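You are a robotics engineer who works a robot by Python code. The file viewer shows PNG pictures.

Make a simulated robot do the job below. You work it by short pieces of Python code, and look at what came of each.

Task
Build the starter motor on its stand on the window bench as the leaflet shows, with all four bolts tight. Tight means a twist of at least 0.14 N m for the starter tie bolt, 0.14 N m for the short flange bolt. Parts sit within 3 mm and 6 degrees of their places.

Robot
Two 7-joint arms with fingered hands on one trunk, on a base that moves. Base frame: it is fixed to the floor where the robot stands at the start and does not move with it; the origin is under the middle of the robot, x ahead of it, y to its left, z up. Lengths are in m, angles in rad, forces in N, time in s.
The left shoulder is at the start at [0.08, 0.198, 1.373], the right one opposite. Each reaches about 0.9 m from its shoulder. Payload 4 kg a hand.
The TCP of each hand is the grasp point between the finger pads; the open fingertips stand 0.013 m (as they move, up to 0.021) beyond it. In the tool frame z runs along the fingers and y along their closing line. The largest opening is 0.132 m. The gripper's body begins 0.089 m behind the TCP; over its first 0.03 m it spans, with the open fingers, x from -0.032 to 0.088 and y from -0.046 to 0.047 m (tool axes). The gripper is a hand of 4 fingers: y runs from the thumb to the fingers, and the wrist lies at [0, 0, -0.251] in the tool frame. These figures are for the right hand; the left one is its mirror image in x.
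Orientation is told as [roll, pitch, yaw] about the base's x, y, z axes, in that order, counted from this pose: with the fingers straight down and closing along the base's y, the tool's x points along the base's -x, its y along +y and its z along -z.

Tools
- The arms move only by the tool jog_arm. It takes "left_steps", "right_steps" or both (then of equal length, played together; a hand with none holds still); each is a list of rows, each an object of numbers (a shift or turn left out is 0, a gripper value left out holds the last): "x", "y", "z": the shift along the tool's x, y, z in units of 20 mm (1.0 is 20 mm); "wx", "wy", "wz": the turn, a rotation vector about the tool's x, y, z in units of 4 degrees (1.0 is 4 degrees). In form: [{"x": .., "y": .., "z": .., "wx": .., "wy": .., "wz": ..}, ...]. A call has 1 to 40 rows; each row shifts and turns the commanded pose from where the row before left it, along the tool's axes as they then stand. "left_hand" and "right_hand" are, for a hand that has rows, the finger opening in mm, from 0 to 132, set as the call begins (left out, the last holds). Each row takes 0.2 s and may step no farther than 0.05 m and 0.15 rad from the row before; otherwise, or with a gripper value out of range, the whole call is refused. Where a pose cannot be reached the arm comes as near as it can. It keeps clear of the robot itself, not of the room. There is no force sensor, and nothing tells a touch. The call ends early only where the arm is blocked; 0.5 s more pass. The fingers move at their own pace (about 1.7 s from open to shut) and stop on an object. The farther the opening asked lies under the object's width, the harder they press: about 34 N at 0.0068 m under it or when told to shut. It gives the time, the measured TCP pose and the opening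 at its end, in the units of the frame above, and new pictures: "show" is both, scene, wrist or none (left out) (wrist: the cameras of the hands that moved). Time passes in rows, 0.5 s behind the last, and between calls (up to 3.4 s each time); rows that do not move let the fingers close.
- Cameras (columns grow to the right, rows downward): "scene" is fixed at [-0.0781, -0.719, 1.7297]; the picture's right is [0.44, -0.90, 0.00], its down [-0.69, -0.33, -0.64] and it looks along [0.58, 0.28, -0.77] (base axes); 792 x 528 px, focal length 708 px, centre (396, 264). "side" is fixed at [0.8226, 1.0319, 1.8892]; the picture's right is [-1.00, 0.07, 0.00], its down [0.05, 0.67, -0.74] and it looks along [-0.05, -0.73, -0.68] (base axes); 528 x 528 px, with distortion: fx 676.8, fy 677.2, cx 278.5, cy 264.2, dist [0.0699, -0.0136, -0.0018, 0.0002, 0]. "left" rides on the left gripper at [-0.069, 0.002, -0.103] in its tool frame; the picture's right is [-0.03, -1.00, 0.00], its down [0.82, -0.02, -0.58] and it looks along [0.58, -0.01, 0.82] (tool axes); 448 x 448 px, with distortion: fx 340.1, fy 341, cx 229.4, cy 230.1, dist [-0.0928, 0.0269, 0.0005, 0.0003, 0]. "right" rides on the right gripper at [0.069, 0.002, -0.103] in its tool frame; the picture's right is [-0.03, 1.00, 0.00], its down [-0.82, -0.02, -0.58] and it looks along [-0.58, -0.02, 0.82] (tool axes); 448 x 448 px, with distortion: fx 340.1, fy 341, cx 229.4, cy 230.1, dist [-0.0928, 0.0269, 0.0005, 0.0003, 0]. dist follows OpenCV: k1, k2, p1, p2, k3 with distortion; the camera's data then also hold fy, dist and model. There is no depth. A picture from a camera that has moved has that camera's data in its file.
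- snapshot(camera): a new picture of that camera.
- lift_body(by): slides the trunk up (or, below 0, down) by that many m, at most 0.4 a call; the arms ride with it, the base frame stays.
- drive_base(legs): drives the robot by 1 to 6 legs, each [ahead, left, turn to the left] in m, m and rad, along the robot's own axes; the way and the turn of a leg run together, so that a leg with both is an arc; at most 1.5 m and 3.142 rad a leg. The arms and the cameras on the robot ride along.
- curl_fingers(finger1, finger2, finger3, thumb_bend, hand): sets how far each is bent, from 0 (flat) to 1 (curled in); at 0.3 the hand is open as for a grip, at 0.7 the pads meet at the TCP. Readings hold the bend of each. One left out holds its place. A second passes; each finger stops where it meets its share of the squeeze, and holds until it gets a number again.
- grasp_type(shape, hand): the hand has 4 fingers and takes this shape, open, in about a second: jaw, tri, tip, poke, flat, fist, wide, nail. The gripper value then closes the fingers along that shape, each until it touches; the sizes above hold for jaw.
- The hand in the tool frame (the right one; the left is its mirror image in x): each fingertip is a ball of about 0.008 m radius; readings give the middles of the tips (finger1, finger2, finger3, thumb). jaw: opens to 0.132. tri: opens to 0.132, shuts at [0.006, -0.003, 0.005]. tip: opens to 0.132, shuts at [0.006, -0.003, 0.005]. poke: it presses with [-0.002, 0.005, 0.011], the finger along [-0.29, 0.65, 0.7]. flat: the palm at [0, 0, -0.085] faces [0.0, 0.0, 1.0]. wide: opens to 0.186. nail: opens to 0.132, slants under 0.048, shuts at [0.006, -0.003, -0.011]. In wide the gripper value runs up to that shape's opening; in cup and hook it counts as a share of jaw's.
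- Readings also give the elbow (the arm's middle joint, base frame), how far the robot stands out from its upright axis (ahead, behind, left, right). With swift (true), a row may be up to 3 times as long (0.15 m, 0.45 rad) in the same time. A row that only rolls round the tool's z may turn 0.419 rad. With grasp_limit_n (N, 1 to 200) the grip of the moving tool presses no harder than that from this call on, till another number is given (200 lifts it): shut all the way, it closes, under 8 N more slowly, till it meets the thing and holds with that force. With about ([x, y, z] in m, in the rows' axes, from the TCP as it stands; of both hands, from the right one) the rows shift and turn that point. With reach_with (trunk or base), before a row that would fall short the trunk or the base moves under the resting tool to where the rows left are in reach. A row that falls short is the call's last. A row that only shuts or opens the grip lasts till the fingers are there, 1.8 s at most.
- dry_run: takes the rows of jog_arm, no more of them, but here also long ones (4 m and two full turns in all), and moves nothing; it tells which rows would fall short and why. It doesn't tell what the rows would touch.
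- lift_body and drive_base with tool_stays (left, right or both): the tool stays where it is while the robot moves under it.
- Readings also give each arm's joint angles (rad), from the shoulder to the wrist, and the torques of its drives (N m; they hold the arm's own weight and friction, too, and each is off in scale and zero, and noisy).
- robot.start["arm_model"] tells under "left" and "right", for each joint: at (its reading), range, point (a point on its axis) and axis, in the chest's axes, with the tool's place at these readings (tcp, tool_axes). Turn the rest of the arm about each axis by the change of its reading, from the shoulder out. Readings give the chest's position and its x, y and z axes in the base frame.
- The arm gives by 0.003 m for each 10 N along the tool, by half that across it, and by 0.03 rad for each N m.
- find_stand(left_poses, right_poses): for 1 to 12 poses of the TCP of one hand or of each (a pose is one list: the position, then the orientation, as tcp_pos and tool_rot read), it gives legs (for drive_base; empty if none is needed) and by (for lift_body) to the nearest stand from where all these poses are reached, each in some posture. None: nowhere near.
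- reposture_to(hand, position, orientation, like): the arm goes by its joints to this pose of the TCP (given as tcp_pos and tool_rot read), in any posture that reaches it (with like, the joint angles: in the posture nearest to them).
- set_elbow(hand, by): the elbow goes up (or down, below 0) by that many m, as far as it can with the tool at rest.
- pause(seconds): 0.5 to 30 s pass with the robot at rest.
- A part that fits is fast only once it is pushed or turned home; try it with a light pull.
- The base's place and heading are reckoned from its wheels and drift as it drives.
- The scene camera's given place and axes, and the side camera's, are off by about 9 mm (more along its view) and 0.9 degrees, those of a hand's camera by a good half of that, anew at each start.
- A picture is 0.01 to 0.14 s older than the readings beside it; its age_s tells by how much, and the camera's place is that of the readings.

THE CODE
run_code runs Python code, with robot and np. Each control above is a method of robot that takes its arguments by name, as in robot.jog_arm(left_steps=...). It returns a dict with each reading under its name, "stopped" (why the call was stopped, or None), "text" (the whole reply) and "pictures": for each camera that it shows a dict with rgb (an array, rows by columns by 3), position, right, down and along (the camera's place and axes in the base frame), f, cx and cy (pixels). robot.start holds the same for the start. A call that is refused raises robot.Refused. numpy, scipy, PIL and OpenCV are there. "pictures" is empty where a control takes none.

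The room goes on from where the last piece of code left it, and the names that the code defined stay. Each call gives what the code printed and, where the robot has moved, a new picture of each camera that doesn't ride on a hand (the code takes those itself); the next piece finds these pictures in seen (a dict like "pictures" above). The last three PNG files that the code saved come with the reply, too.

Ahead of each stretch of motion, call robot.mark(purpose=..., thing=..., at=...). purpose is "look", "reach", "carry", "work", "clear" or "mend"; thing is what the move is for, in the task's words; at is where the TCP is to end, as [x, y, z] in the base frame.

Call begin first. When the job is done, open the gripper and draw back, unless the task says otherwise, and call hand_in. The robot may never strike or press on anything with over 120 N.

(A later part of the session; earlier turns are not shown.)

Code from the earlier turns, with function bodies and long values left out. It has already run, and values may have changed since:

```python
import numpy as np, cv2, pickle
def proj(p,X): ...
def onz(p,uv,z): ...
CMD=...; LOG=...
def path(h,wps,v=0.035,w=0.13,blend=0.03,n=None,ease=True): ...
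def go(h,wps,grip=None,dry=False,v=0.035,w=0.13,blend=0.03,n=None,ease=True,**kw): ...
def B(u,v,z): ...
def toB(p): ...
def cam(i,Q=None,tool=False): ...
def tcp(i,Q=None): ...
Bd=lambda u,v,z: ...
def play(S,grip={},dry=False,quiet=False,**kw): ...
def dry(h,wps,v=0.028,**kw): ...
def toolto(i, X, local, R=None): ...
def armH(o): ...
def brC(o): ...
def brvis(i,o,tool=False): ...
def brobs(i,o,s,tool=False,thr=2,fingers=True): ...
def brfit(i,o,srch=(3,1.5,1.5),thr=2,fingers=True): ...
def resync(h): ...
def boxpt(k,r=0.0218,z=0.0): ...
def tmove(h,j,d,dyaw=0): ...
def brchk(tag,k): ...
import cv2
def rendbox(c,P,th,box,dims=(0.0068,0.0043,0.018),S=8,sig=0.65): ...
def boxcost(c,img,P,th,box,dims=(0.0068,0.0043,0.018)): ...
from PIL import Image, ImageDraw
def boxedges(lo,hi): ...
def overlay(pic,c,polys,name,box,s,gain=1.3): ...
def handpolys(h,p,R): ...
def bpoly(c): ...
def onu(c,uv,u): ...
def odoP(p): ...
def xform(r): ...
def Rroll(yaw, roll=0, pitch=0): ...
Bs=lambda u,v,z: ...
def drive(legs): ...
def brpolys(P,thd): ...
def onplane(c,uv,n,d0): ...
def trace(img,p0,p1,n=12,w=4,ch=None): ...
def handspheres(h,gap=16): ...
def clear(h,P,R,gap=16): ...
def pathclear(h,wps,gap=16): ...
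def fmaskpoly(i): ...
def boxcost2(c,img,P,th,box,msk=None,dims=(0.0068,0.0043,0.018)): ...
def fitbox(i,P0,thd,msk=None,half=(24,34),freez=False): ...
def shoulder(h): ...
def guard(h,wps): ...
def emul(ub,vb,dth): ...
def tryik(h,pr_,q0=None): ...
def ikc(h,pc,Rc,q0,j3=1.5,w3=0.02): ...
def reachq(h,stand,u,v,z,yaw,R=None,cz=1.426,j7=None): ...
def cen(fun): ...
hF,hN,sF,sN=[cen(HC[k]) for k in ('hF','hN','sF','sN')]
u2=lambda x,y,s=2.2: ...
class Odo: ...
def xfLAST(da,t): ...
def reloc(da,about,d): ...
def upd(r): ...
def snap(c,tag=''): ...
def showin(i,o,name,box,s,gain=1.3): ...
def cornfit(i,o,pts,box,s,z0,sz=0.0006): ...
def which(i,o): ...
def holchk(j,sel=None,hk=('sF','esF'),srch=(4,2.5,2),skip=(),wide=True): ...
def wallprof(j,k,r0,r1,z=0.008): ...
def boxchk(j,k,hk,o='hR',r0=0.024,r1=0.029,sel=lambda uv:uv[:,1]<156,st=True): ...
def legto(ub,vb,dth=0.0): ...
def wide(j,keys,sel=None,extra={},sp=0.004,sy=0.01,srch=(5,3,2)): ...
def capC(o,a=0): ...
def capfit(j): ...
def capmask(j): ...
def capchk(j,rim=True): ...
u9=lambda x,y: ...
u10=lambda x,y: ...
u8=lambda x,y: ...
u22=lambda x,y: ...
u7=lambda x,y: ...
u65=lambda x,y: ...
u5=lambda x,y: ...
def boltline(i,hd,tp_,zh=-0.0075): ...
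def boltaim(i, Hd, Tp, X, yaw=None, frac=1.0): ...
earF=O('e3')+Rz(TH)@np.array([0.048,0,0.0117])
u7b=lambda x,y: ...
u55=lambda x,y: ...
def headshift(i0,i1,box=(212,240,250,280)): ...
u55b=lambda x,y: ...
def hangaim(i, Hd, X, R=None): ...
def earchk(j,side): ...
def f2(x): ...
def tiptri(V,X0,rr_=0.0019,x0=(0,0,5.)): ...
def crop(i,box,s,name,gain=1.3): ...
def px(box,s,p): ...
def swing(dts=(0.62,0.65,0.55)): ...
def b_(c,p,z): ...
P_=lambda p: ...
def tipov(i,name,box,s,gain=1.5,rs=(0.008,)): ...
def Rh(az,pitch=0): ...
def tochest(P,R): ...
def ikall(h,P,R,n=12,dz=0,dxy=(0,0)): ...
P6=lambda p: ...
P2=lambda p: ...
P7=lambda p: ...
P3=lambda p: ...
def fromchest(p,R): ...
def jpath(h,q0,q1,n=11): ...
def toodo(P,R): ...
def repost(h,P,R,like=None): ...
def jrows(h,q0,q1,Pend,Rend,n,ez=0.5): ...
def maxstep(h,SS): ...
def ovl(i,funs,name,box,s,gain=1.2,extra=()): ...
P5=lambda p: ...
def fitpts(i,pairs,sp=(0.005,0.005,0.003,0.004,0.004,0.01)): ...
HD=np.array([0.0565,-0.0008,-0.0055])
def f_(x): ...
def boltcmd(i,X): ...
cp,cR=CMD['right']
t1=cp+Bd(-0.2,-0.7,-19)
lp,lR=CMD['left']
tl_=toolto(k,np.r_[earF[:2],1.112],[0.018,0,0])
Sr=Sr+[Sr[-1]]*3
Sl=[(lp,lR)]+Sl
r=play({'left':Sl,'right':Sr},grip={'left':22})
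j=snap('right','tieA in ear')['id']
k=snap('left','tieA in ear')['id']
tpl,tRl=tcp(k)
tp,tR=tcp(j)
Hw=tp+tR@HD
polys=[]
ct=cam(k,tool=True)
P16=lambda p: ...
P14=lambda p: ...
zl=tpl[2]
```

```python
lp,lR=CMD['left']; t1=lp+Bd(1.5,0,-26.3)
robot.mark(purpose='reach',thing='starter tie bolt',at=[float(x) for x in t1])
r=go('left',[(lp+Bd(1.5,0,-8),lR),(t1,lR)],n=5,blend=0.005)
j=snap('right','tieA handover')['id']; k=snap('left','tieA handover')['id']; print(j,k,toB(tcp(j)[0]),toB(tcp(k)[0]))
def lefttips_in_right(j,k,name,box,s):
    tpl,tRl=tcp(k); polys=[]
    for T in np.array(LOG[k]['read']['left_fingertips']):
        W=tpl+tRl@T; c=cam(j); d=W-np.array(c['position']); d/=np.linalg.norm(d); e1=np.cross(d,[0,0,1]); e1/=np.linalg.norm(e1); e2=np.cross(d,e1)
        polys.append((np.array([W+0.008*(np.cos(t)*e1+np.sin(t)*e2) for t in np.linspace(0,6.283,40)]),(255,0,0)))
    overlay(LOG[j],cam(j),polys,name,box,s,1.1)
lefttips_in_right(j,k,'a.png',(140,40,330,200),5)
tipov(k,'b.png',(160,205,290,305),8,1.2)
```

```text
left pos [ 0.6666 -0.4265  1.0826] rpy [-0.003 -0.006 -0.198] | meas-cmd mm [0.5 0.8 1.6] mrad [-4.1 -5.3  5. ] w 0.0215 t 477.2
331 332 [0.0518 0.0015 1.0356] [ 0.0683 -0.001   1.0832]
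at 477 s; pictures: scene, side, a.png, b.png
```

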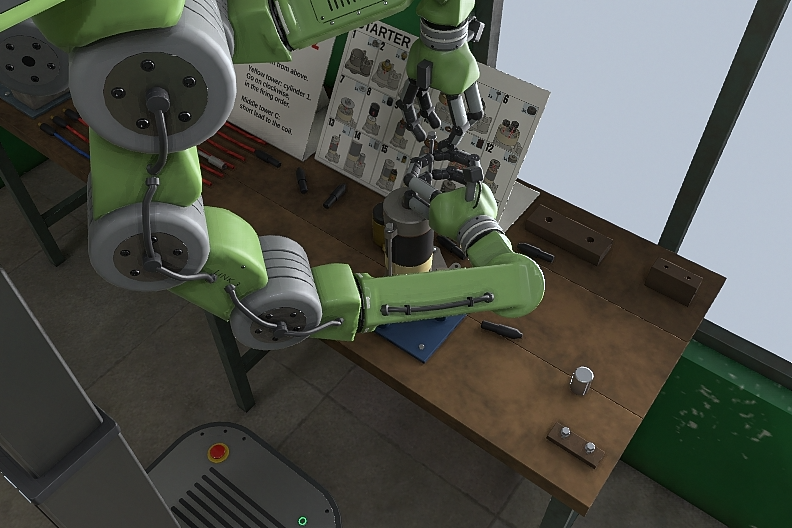

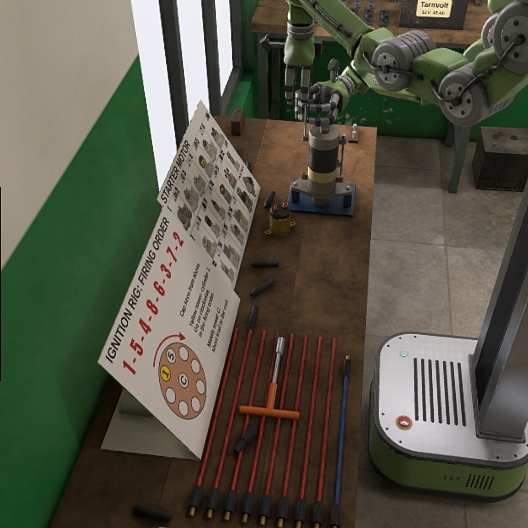

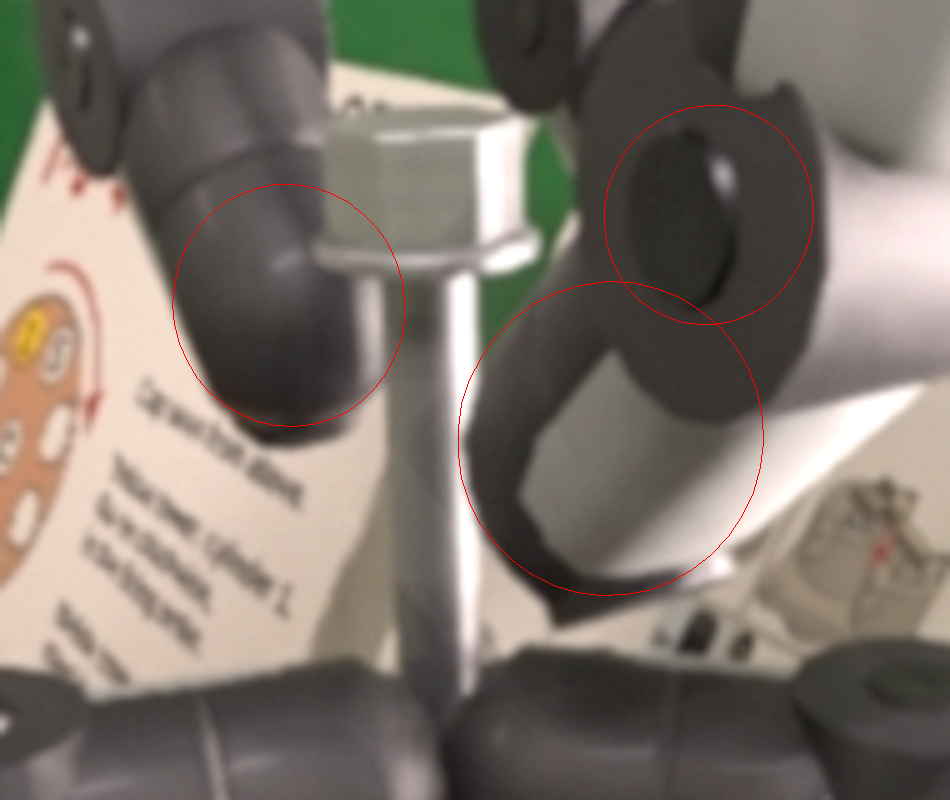

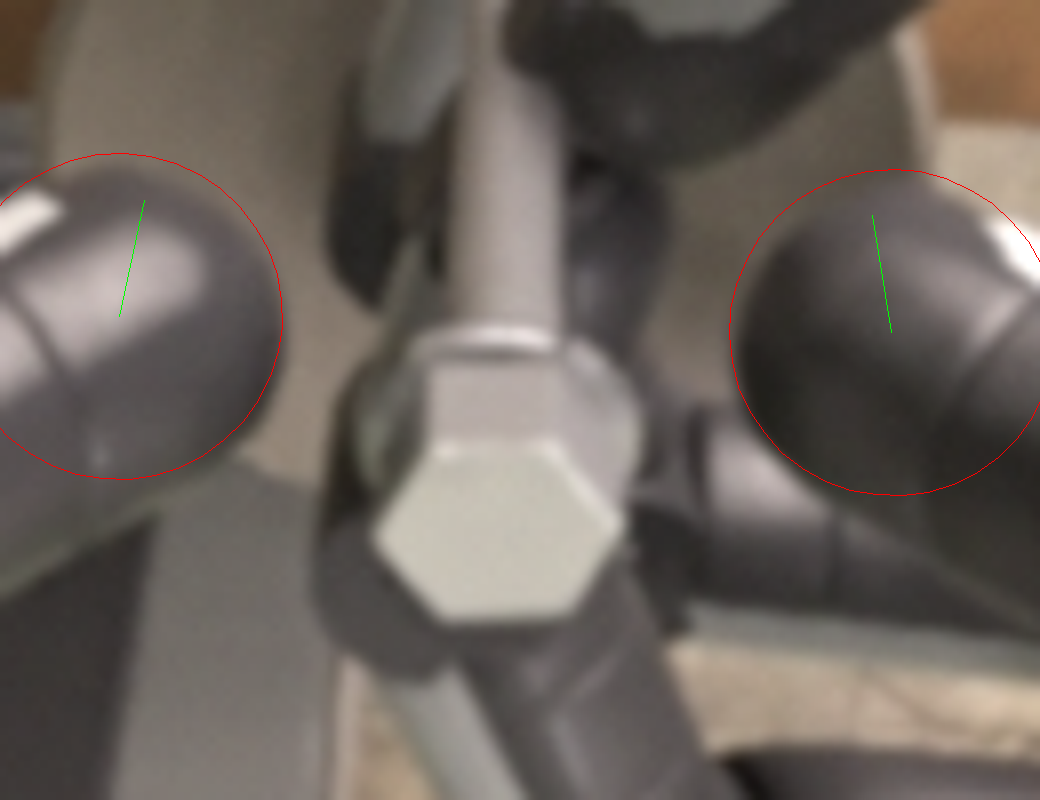

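```python
ct=cam(k,tool=True); P8=lambda p:px((160,205),8,p)
for zh in (-0.008,-0.0093,-0.011):
    print(zh,np.round(onz(ct,P8((498,533)),zh)*1000,1),np.linalg.norm(onz(ct,P8((372,538)),zh+.0004)-onz(ct,P8((626,524)),zh+.0004))*1000)
print(np.mean([LOG[i]['read']['left_fingertips'] for i in (322,325,330)],axis=0)*1000)
```

```text
-0.008 [19.2  0.4 -8. ] 11.599075935855344
-0.0093 [18.1  0.4 -9.3] 11.437350448299151
-0.011 [ 16.6   0.4 -11. ] 11.225863272264126
[[-17.9667  17.6333   4.9667]
 [ 17.9667  17.7      5.2667]
 [ 18.3333 -17.6      5.2667]
 [-18.1    -18.1      5.2333]]
at 477 s; pictures: none, as the robot has not moved
```

```python
lp,lR=CMD['left']
robot.mark(purpose='reach',thing='starter tie bolt',at=[float(x) for x in lp])
r=go('left',[(lp+Bd(0,0.2,0.8),lR)],n=2,grip=4.5,grasp_limit_n=5)
j=snap('right','tieA handover2')['id']; k=snap('left','tieA handover2')['id']; print(j,k,toB(tcp(k)[0]),r['left_fingertips'])
lefttips_in_right(j,k,'a.png',(140,40,330,200),5)
tipov(k,'b.png',(160,205,290,305),8,1.2)
cp,cR=CMD['right']; wr=[(cp-0.04*cR[:,2],cR),(B(0.012,-0.110,1.040),Rh(60,6))]
r=dry('right',wr); print([np.round(s,2) for s in ikall('right',*wr[-1],n=1)])
```

```text
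left pos [ 0.6663 -0.4266  1.0838] rpy [-0.004 -0.007 -0.2  ] | meas-cmd mm [0.1 0.5 2. ] mrad [-5.3 -6.1  3. ] w 0.0039 t 478.4
333 334 [ 0.0677 -0.0009  1.0837] [[-0.0184, 0.0103, 0.0049], [0.0185, 0.0107, 0.0047], [0.0182, -0.011, 0.0044], [-0.0185, -0.0099, 0.005]]
6 every row is in reach
[array([ 0.92, -0.24,  1.1 ,  0.42,  2.31, -2.47,  0.61])]
at 478 s; pictures: scene, side, a.png, b.png
```

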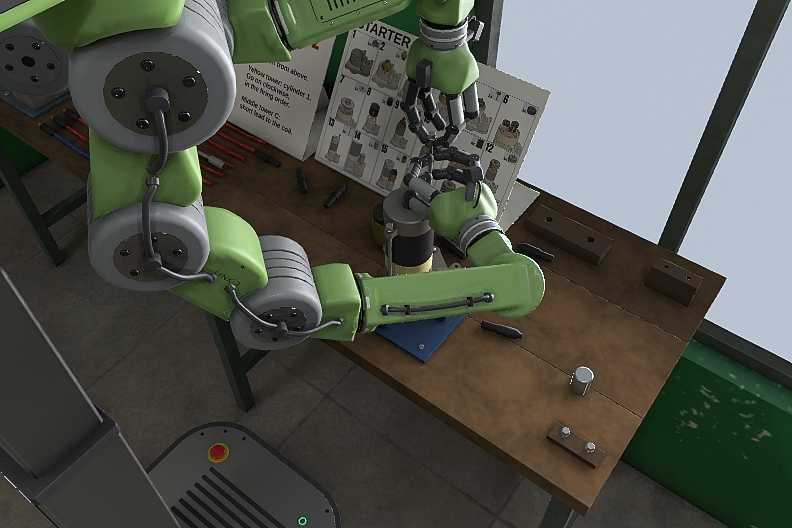

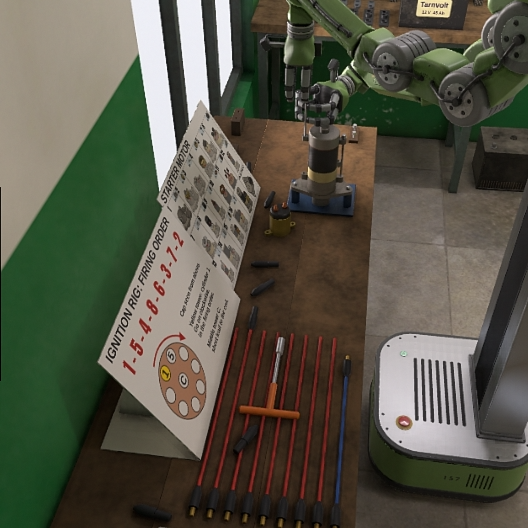

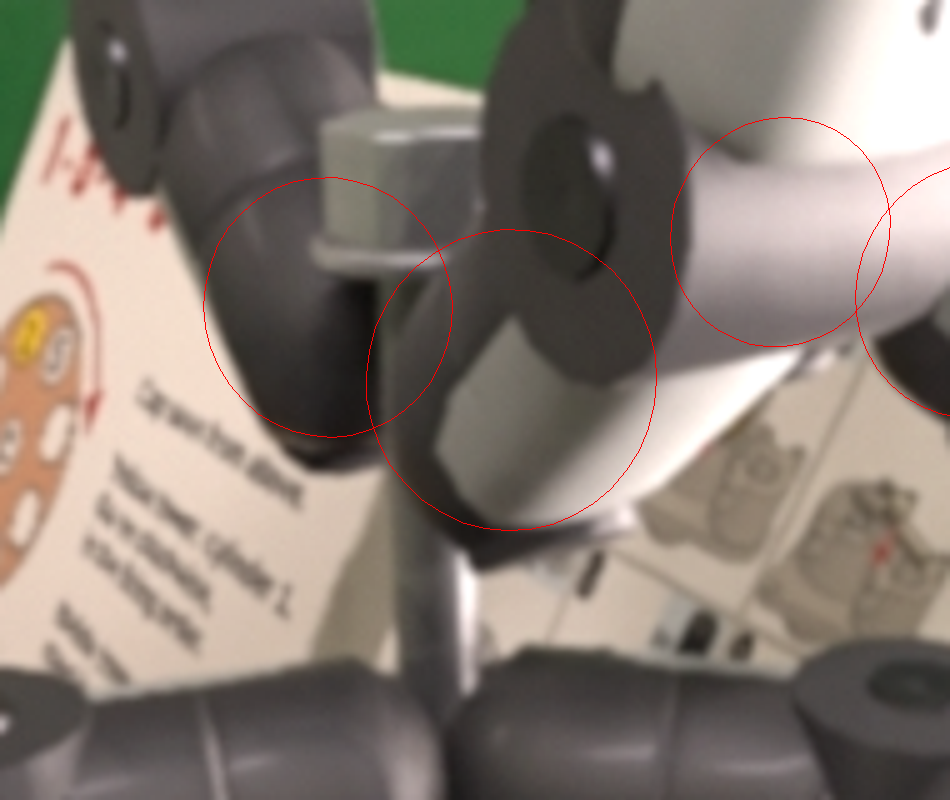

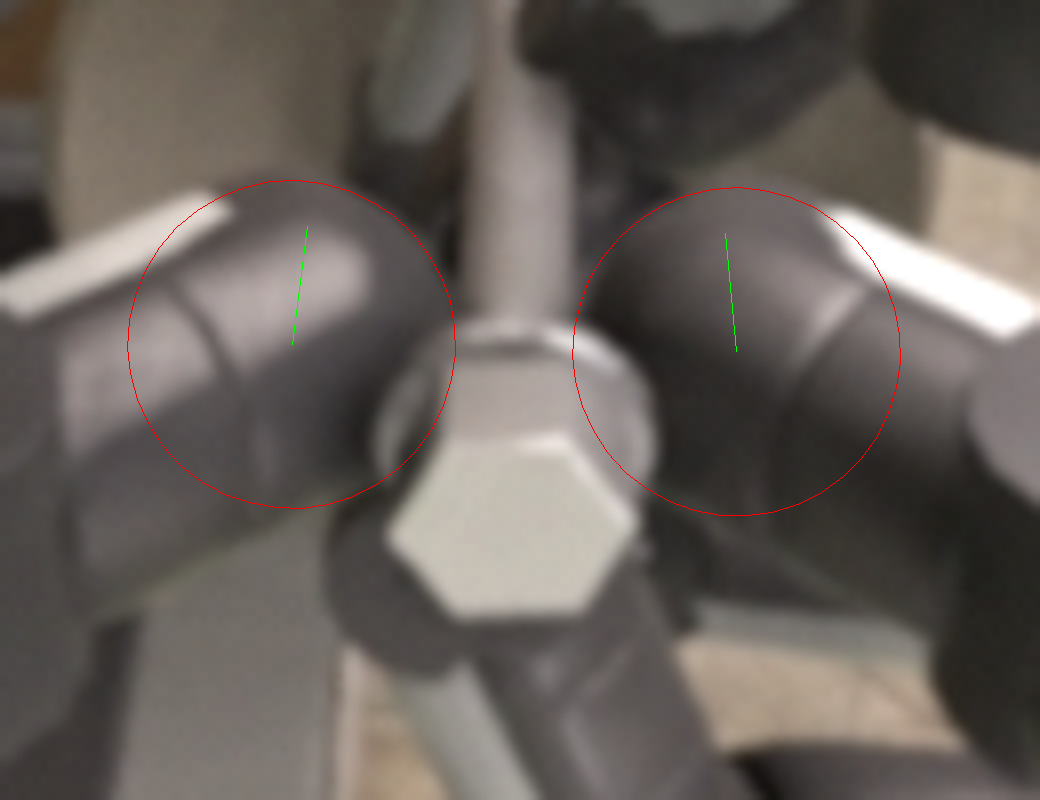

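```python
cp,cR=CMD['right']; wr=[(cp-0.04*cR[:,2]+[0,0,0.001],cR),(B(0.012,-0.110,1.042),Rh(60,6))]
robot.mark(purpose='clear',thing='starter tie bolt',at=[float(x) for x in wr[-1][0]])
Sr=[(cp,cR)]+path('right',wr,v=0.025)
r=play({'right':Sr},grip={'right':46})
j=snap('right','tieA hanging')['id']; k=snap('left','tieA hanging')['id']; print(j,k,toB(tcp(j)[0]),toB(tcp(k)[0]))
crop(j,(0,0,448,448),2,'a.png',1.0); tipov(k,'b.png',(160,205,290,305),8,1.2); crop(k,(195,85,255,175),9,'c.png',1.2)
```

```text
right pos [ 0.5947 -0.5223  1.0378] rpy [-0.047  1.466 -2.345] | meas-cmd mm [ 4.2 -0.4 -4.2] mrad [ 3.3  3.6 -0.8] w 0.0468 t 481.5
335 336 [ 0.0166 -0.111   1.0383] [ 0.0678 -0.001   1.0836]
at 482 s; pictures: scene, side, a.png, b.png, c.png
```

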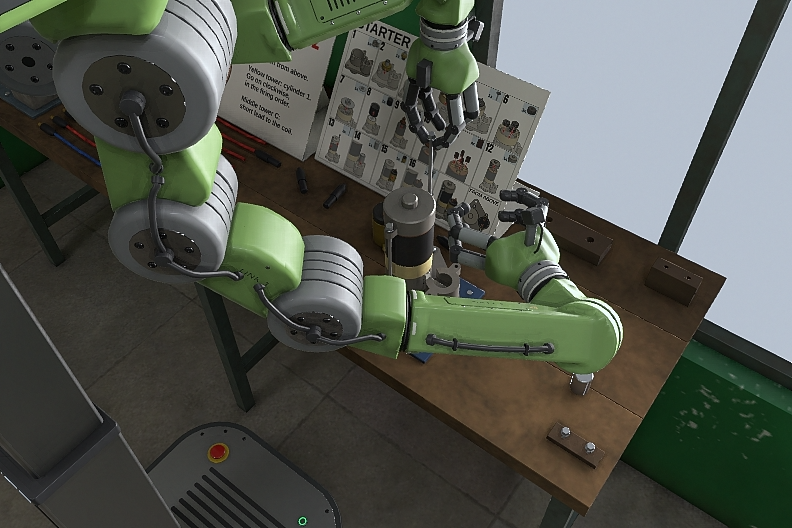

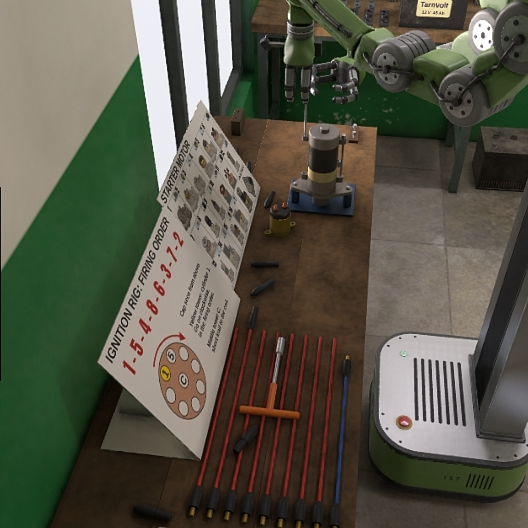

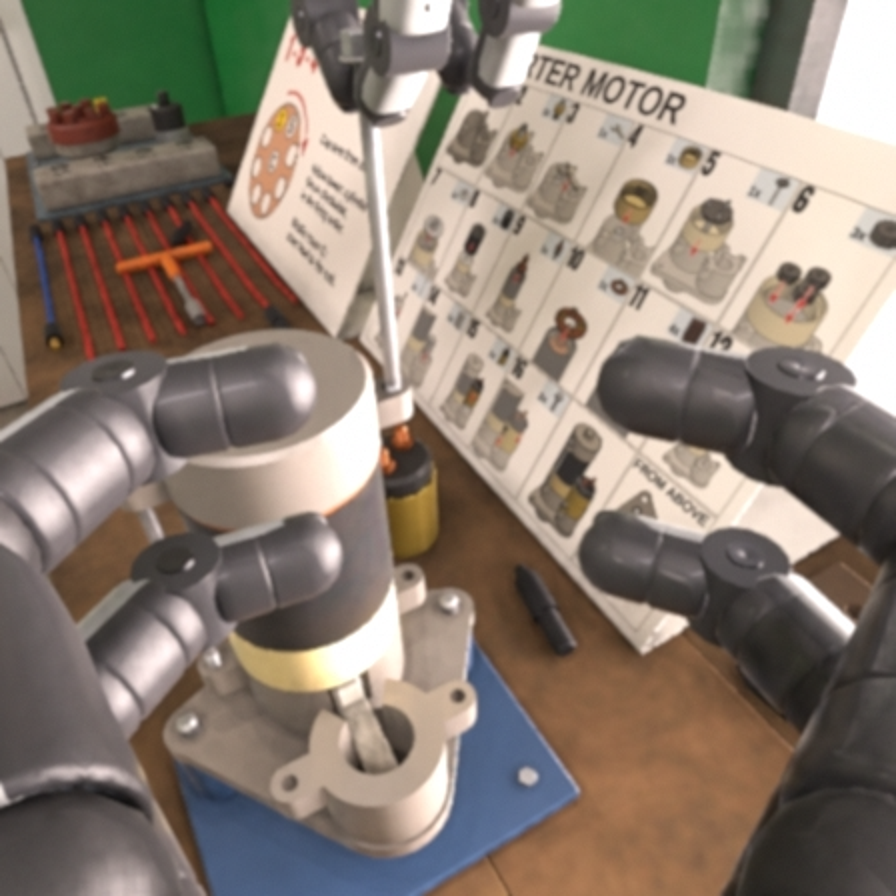

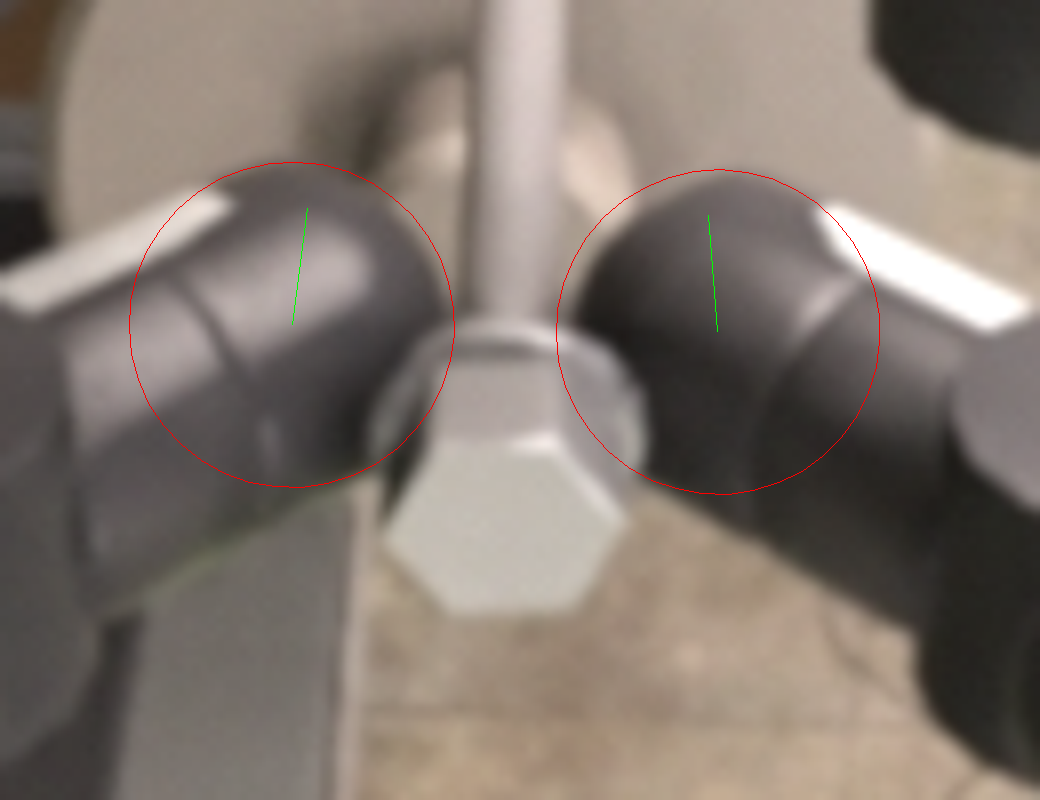

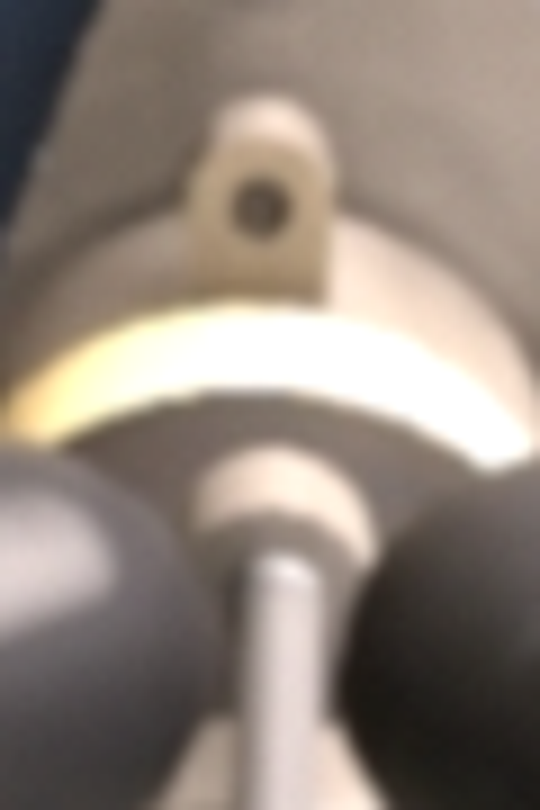

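```python
ct=cam(k,tool=True); tpl,tRl=tcp(k); zl=tpl[2]; pl=tRl.T@[0,0,-1]; P9=lambda p:px((195,85),9,p)
hf=onz(ct,P9((262,209)),zl-hF[2]); hc=onz(ct,P9((283,590)),zl-earF[2]); hd=onz(ct,P8((508,528)),-0.0085)
print('hF',np.round(hf*1000,1),'at head level',np.round((hf-pl*(hf[2]+0.0085))*1000,1))
print('cap',np.round(hc*1000,1),'at head level',np.round((hc-pl*(hc[2]+0.0085))*1000,1)); print('head',np.round(hd*1000,1))
# does the hand's vertical travel run true? (earlier 27 mm step)
for i in (330,332,336):
    print(i,toB(tcp(i)[0]),toB(LOG[i]['cmd'][0]))
```

```text
hF [ 21.6   2.3 221.4] at head level [20.2  1.5 -8.5]
cap [ 19.3  -0.5 109.3] at head level [18.5 -0.9 -8.5]
head [18.5 -0.  -8.5]
330 [ 0.0653 -0.0004  1.11  ] [ 0.0656 -0.0021  1.1073]
332 [ 0.0683 -0.001   1.0832] [ 0.0671 -0.0021  1.081 ]
336 [ 0.0678 -0.001   1.0836] [ 0.0671 -0.0019  1.0818]
at 482 s; pictures: none, as the robot has not moved
```

```python
lp,lR=CMD['left']; t1=lp+Bd(-0.2,0.4,-87)
robot.mark(purpose='carry',thing='starter tie bolt',at=[float(x) for x in t1])
r=go('left',[(t1,lR)],n=10)
def swingF(dts=(0.65,)):
    ims=[];ims2=[];ids=[]
    for dt in (None,)+tuple(dts):
        if dt: upd(robot.pause(seconds=dt))
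        p=snap('left'); q=snap('right'); ids.append((p['id'],q['id']))
        c=np.round(np.array(proj(cam(p['id']),hF)).ravel()).astype(int)
        ims.append(cv2.resize(np.clip(p['rgb'][c[1]-16:c[1]+24,c[0]-16:c[0]+16]*1.3,0,255).astype(np.uint8),None,fx=12,fy=12,interpolation=cv2.INTER_CUBIC))
        ims2.append(cv2.resize(np.clip(q['rgb'][262:302,188:220]*1.1,0,255).astype(np.uint8),None,fx=12,fy=12,interpolation=cv2.INTER_CUBIC))
    Image.fromarray(np.vstack([np.hstack(ims),np.hstack(ims2)])).save('a.png'); print(ids,'left box',c-16); return ids,tuple(c-16)
ids,bx=swingF((0.65,0.65))
k,j=ids[-1]; print(toB(tcp(k)[0]),toB(CMD['left'][0]))
tipov(k,'b.png',(160,185,290,305),7,1.3); crop(j,(130,100,280,320),4,'c.png',1.0)
```

```text
left pos [ 0.6664 -0.4266  0.9981] rpy [-0.005 -0.006 -0.2  ] | meas-cmd mm [0.3 0.1 3.3] mrad [-6.1 -4.9  3. ] w 0.0032 t 484.0
[(337, 338), (339, 340), (341, 342)] left box [208 122]
[ 0.0671 -0.0006  0.9973] [ 0.0669 -0.0015  0.9948]
at 485 s; pictures: scene, side, a.png, b.png, c.png
```

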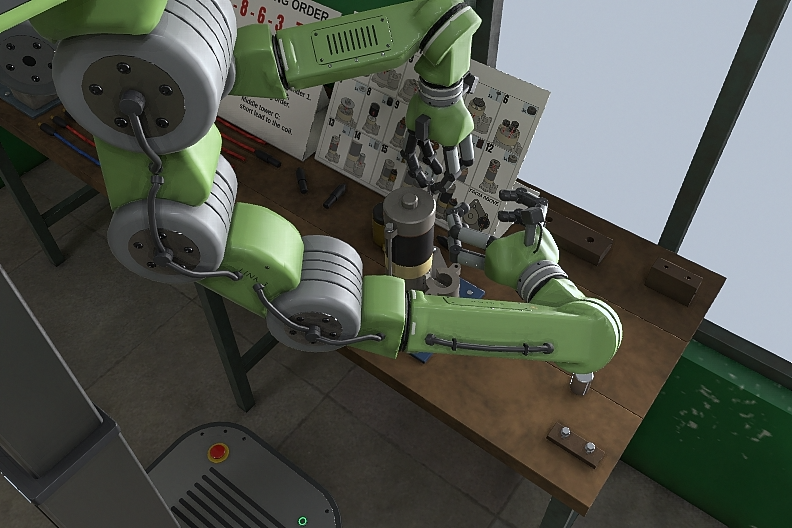

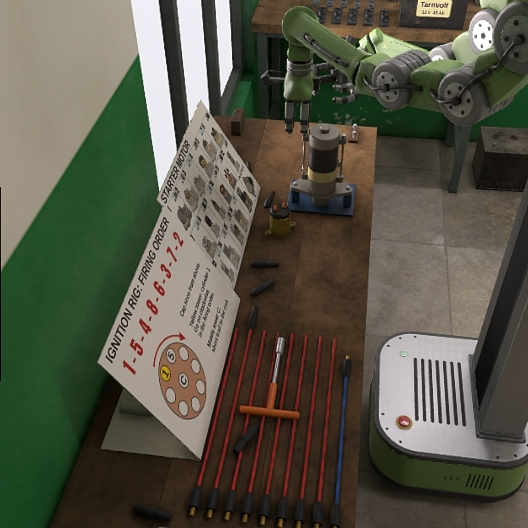

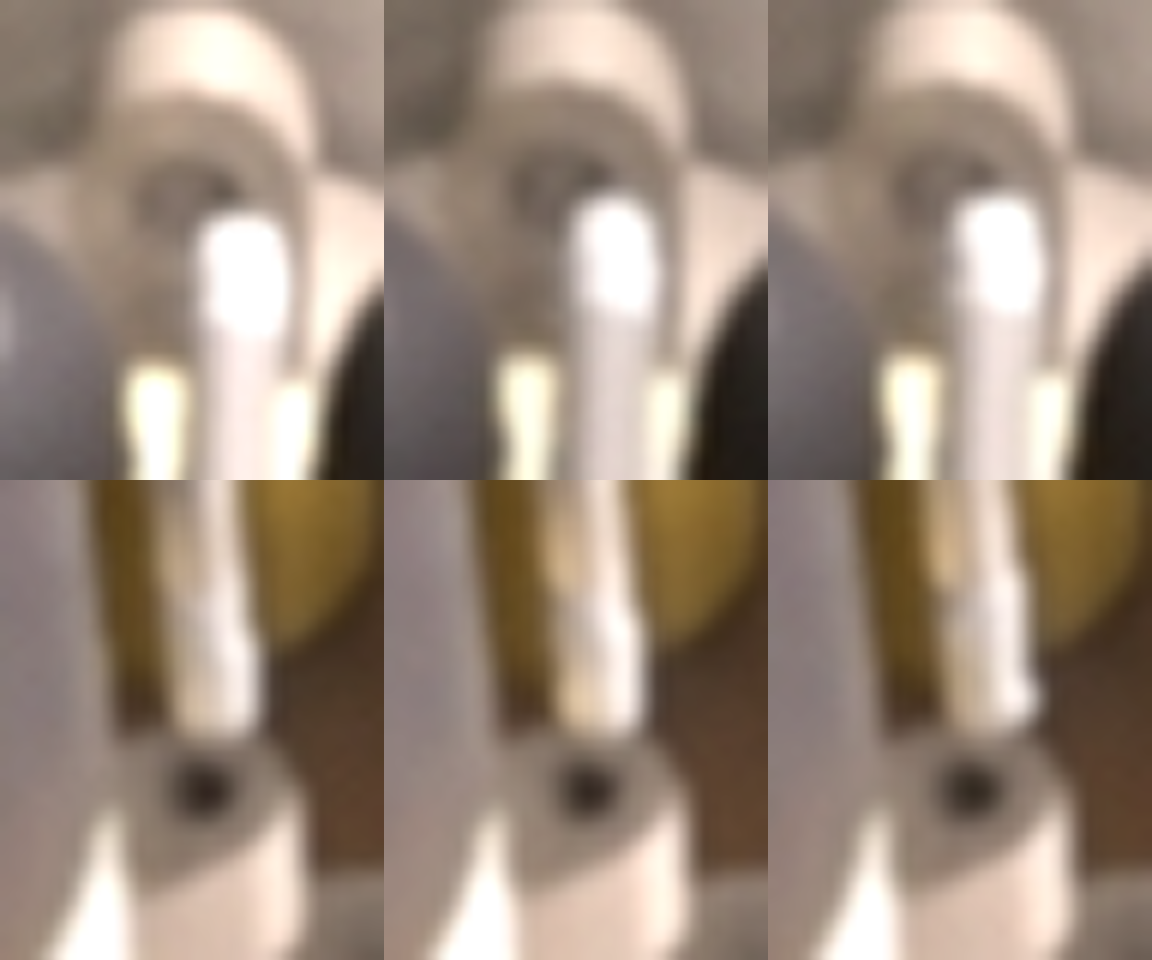

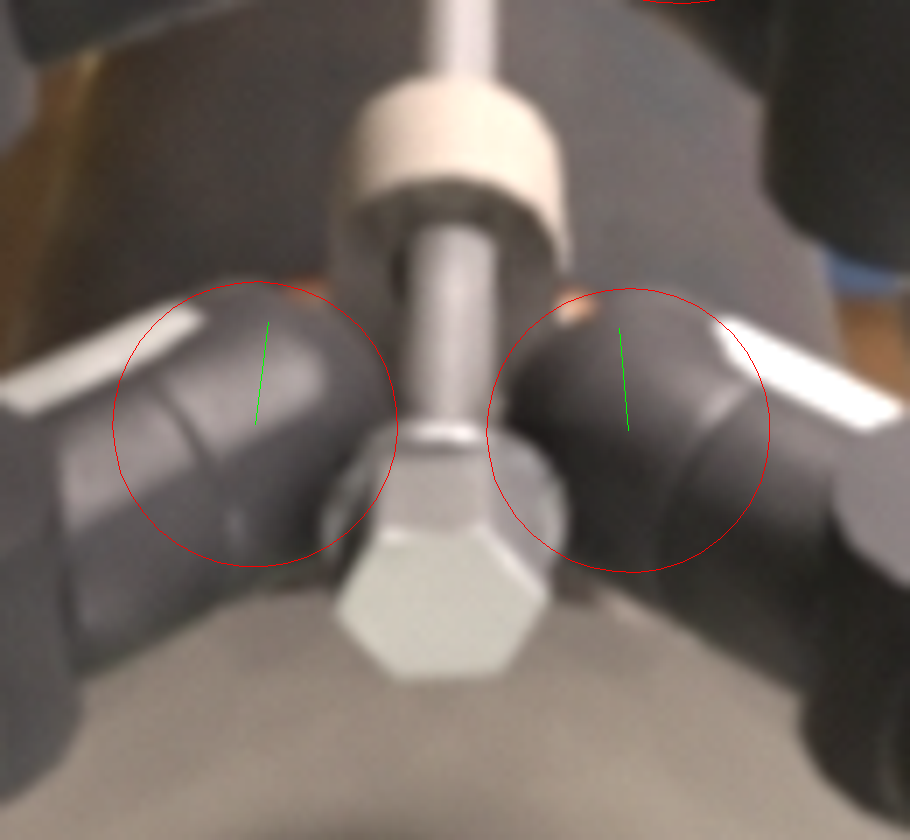

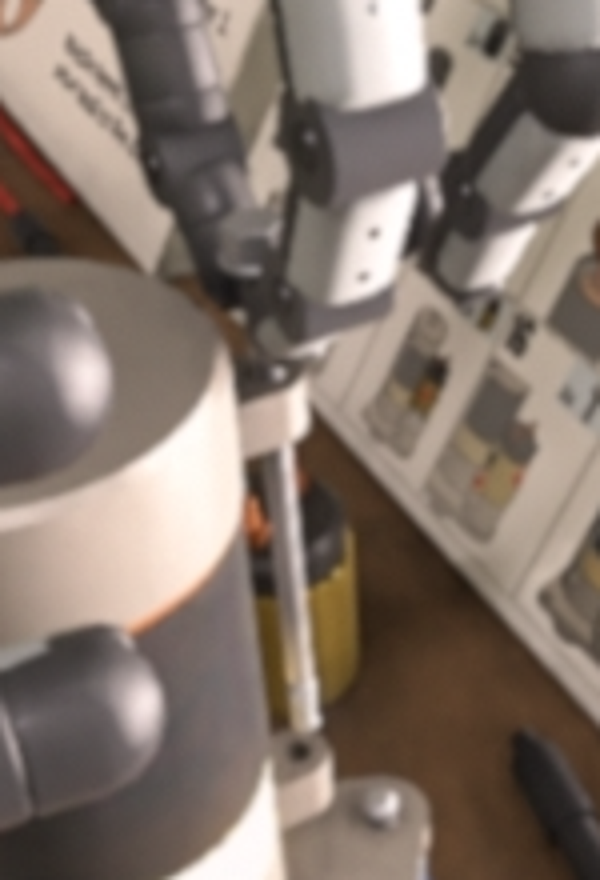

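```python
x=tiptri([(cam(k),px(bx,12,(997-768,195)),px(bx,12,(945-768,187))),(cam(j),px((188,262),12,(990-768,738-480)),px((188,262),12,(970-768,791-480)))],hF,x0=(0,0,8))
```

```text
rel hole [ 1.31 -2.92 10.83] [-0.17  0.19  0.35  0.1 ]
at 485 s; pictures: none, as the robot has not moved
```

```python
lp,lR=CMD['left']; t1=lp+Bd(-0.7,-0.7,-7.5)
r=go('left',[(t1,lR)],n=4)
ids,bx=swingF((0.65,))
k,j=ids[-1]; print(toB(tcp(k)[0]),toB(CMD['left'][0]))
tipov(k,'b.png',(160,185,290,305),7,1.3)
```

```text
left pos [ 0.6646 -0.4267  0.9889] rpy [-0.002 -0.005 -0.201] | meas-cmd mm [-0.7  0.5  1.6] mrad [-3.  -4.5  2. ] w 0.0032 t 486.5
[(343, 344), (345, 346)] left box [207 123]
[ 0.0659 -0.0011  0.99  ] [ 0.0662 -0.0022  0.9873]
at 487 s; pictures: scene, side, a.png, b.png
```

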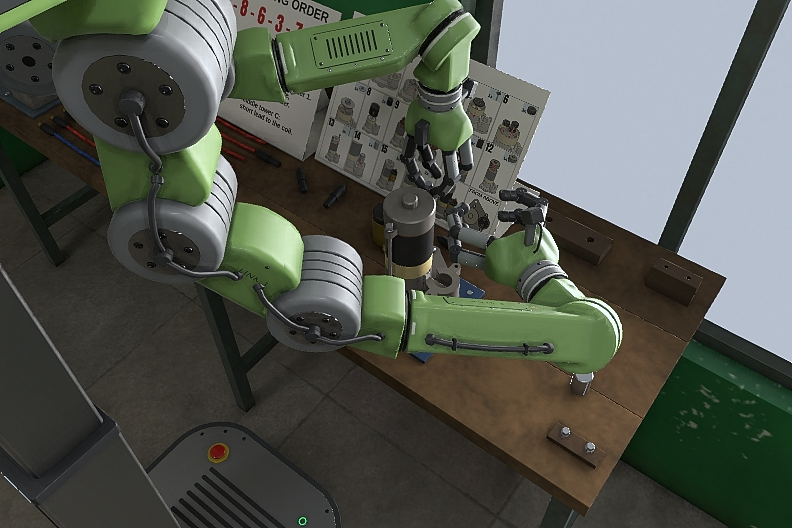

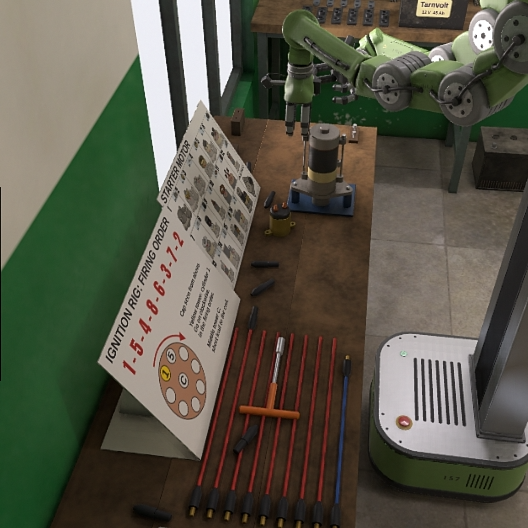

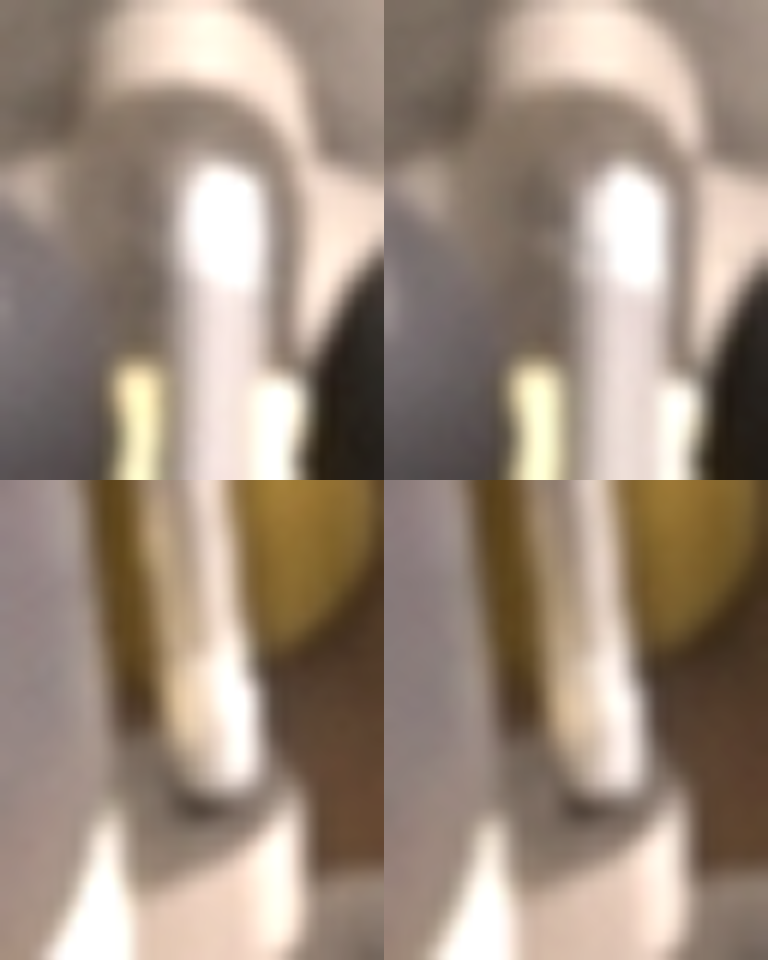

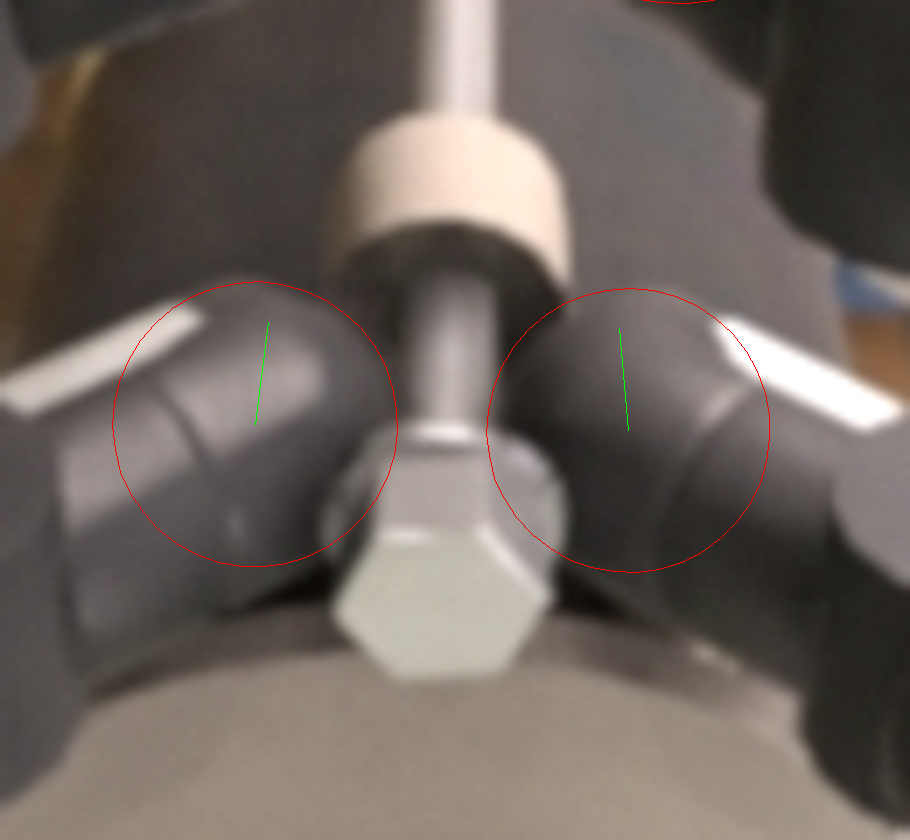

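```python
x=tiptri([(cam(k),px(bx,12,(618-384,162)),px(bx,12,(178,186))),(cam(j),px((188,262),12,(602-384,797-480)),px((188,262),12,(970-768,791-480)))],hF,x0=(0,0,4))
lp,lR=CMD['left']; t1=lp+Bd(0,-0.8,0)
r=go('left',[(t1,lR)],n=3)
ids,bx=swingF((0.65,))
k,j=ids[-1]; print(toB(tcp(k)[0]),toB(CMD['left'][0]))
tipov(k,'b.png',(160,185,290,305),7,1.3)
```

```text
rel hole [ 0.73 -3.    3.95] [-0.32  0.35  0.64  0.19]
left pos [ 0.6648 -0.427   0.9903] rpy [-0.003 -0.006 -0.201] | meas-cmd mm [-0.4  1.   3. ] mrad [-4.1 -5.3  2. ] w 0.0032 t 488.1
[(347, 348), (349, 350)] left box [206 123]
[ 0.066  -0.0017  0.9904] [ 0.0662 -0.003   0.9873]
at 489 s; pictures: scene, side, a.png, b.png
```

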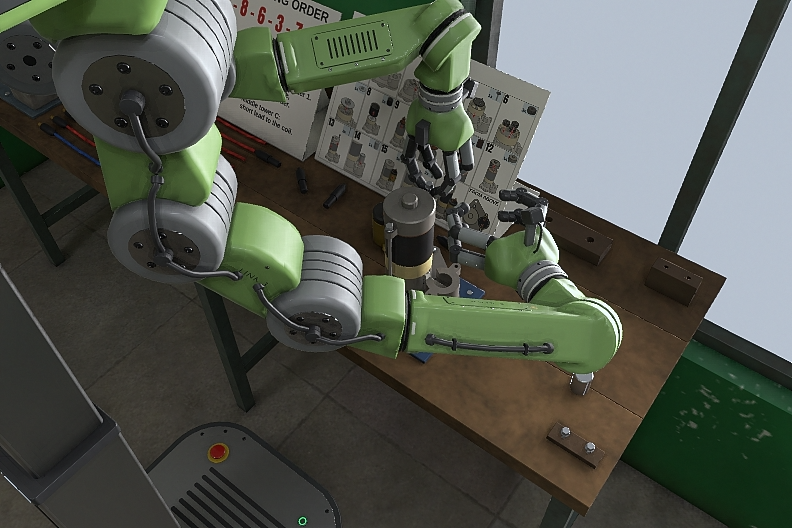

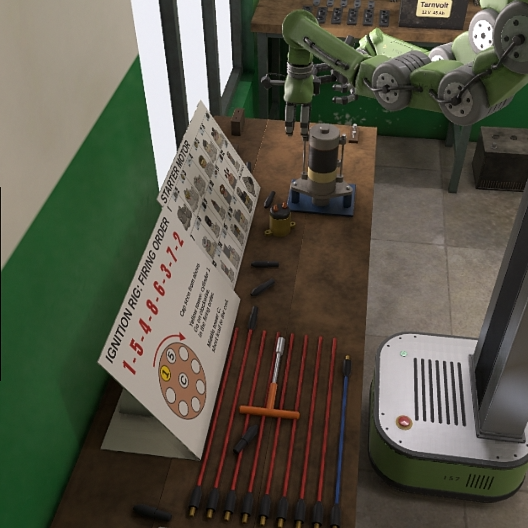

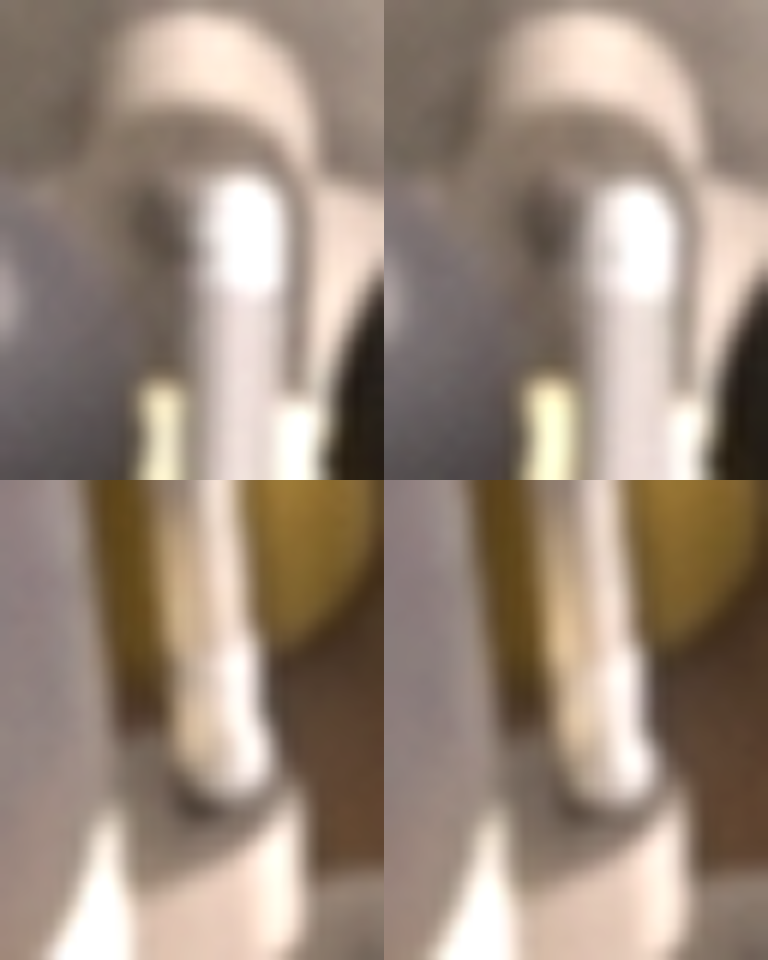

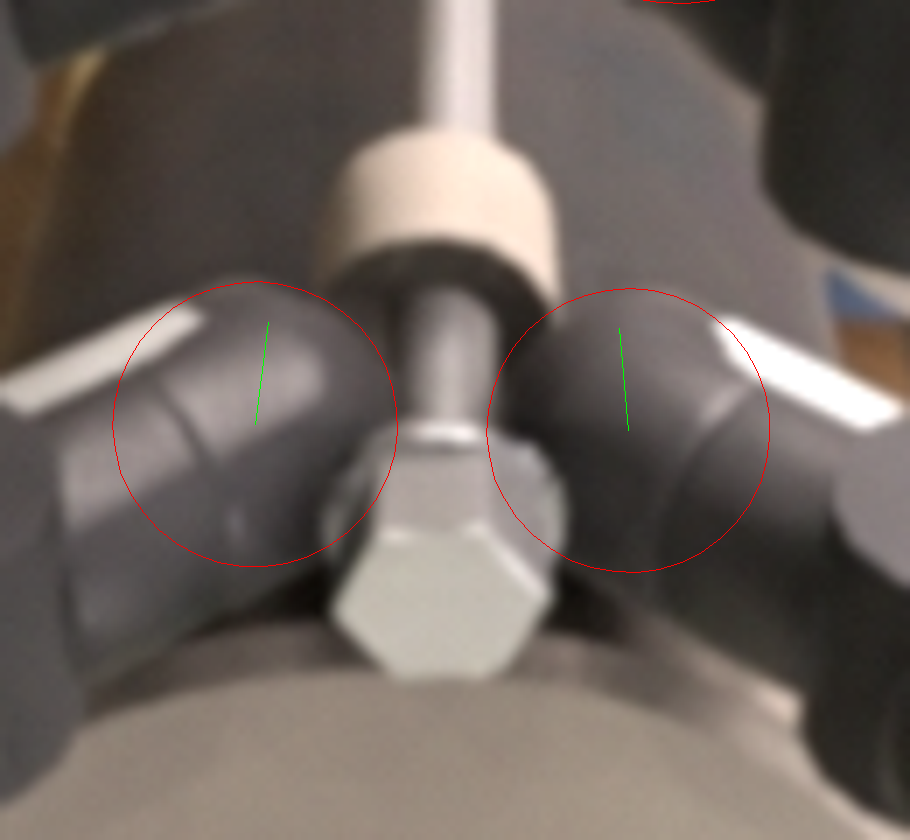

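```python
x=tiptri([(cam(k),px(bx,12,(622-384,174)),px(bx,12,(180,208))),(cam(j),px((188,262),12,(610-384,803-480)),px((188,262),12,(970-768,791-480)))],hF,x0=(0,0,4))
lp,lR=CMD['left']; t1=lp+Bd(-1.2,0,-2.2)
r=go('left',[(t1,lR)],n=3)
ids,bx=swingF(())
k,j=ids[-1]; print(toB(tcp(k)[0]),toB(CMD['left'][0]))
tipov(k,'b.png',(160,185,290,305),7,1.3)
```

```text
rel hole [ 1.13 -3.17  3.2 ] [-0.23  0.26  0.47  0.14]
left pos [ 0.6646 -0.4278  0.9874] rpy [-0.003 -0.006 -0.201] | meas-cmd mm [ 0.6 -0.1  2.3] mrad [-4.1 -5.3  2. ] w 0.0032 t 489.7
[(351, 352)] left box [206 125]
[ 0.0662 -0.0021  0.9869] [ 0.065  -0.003   0.9851]
at 490 s; pictures: scene, side, a.png, b.png
```

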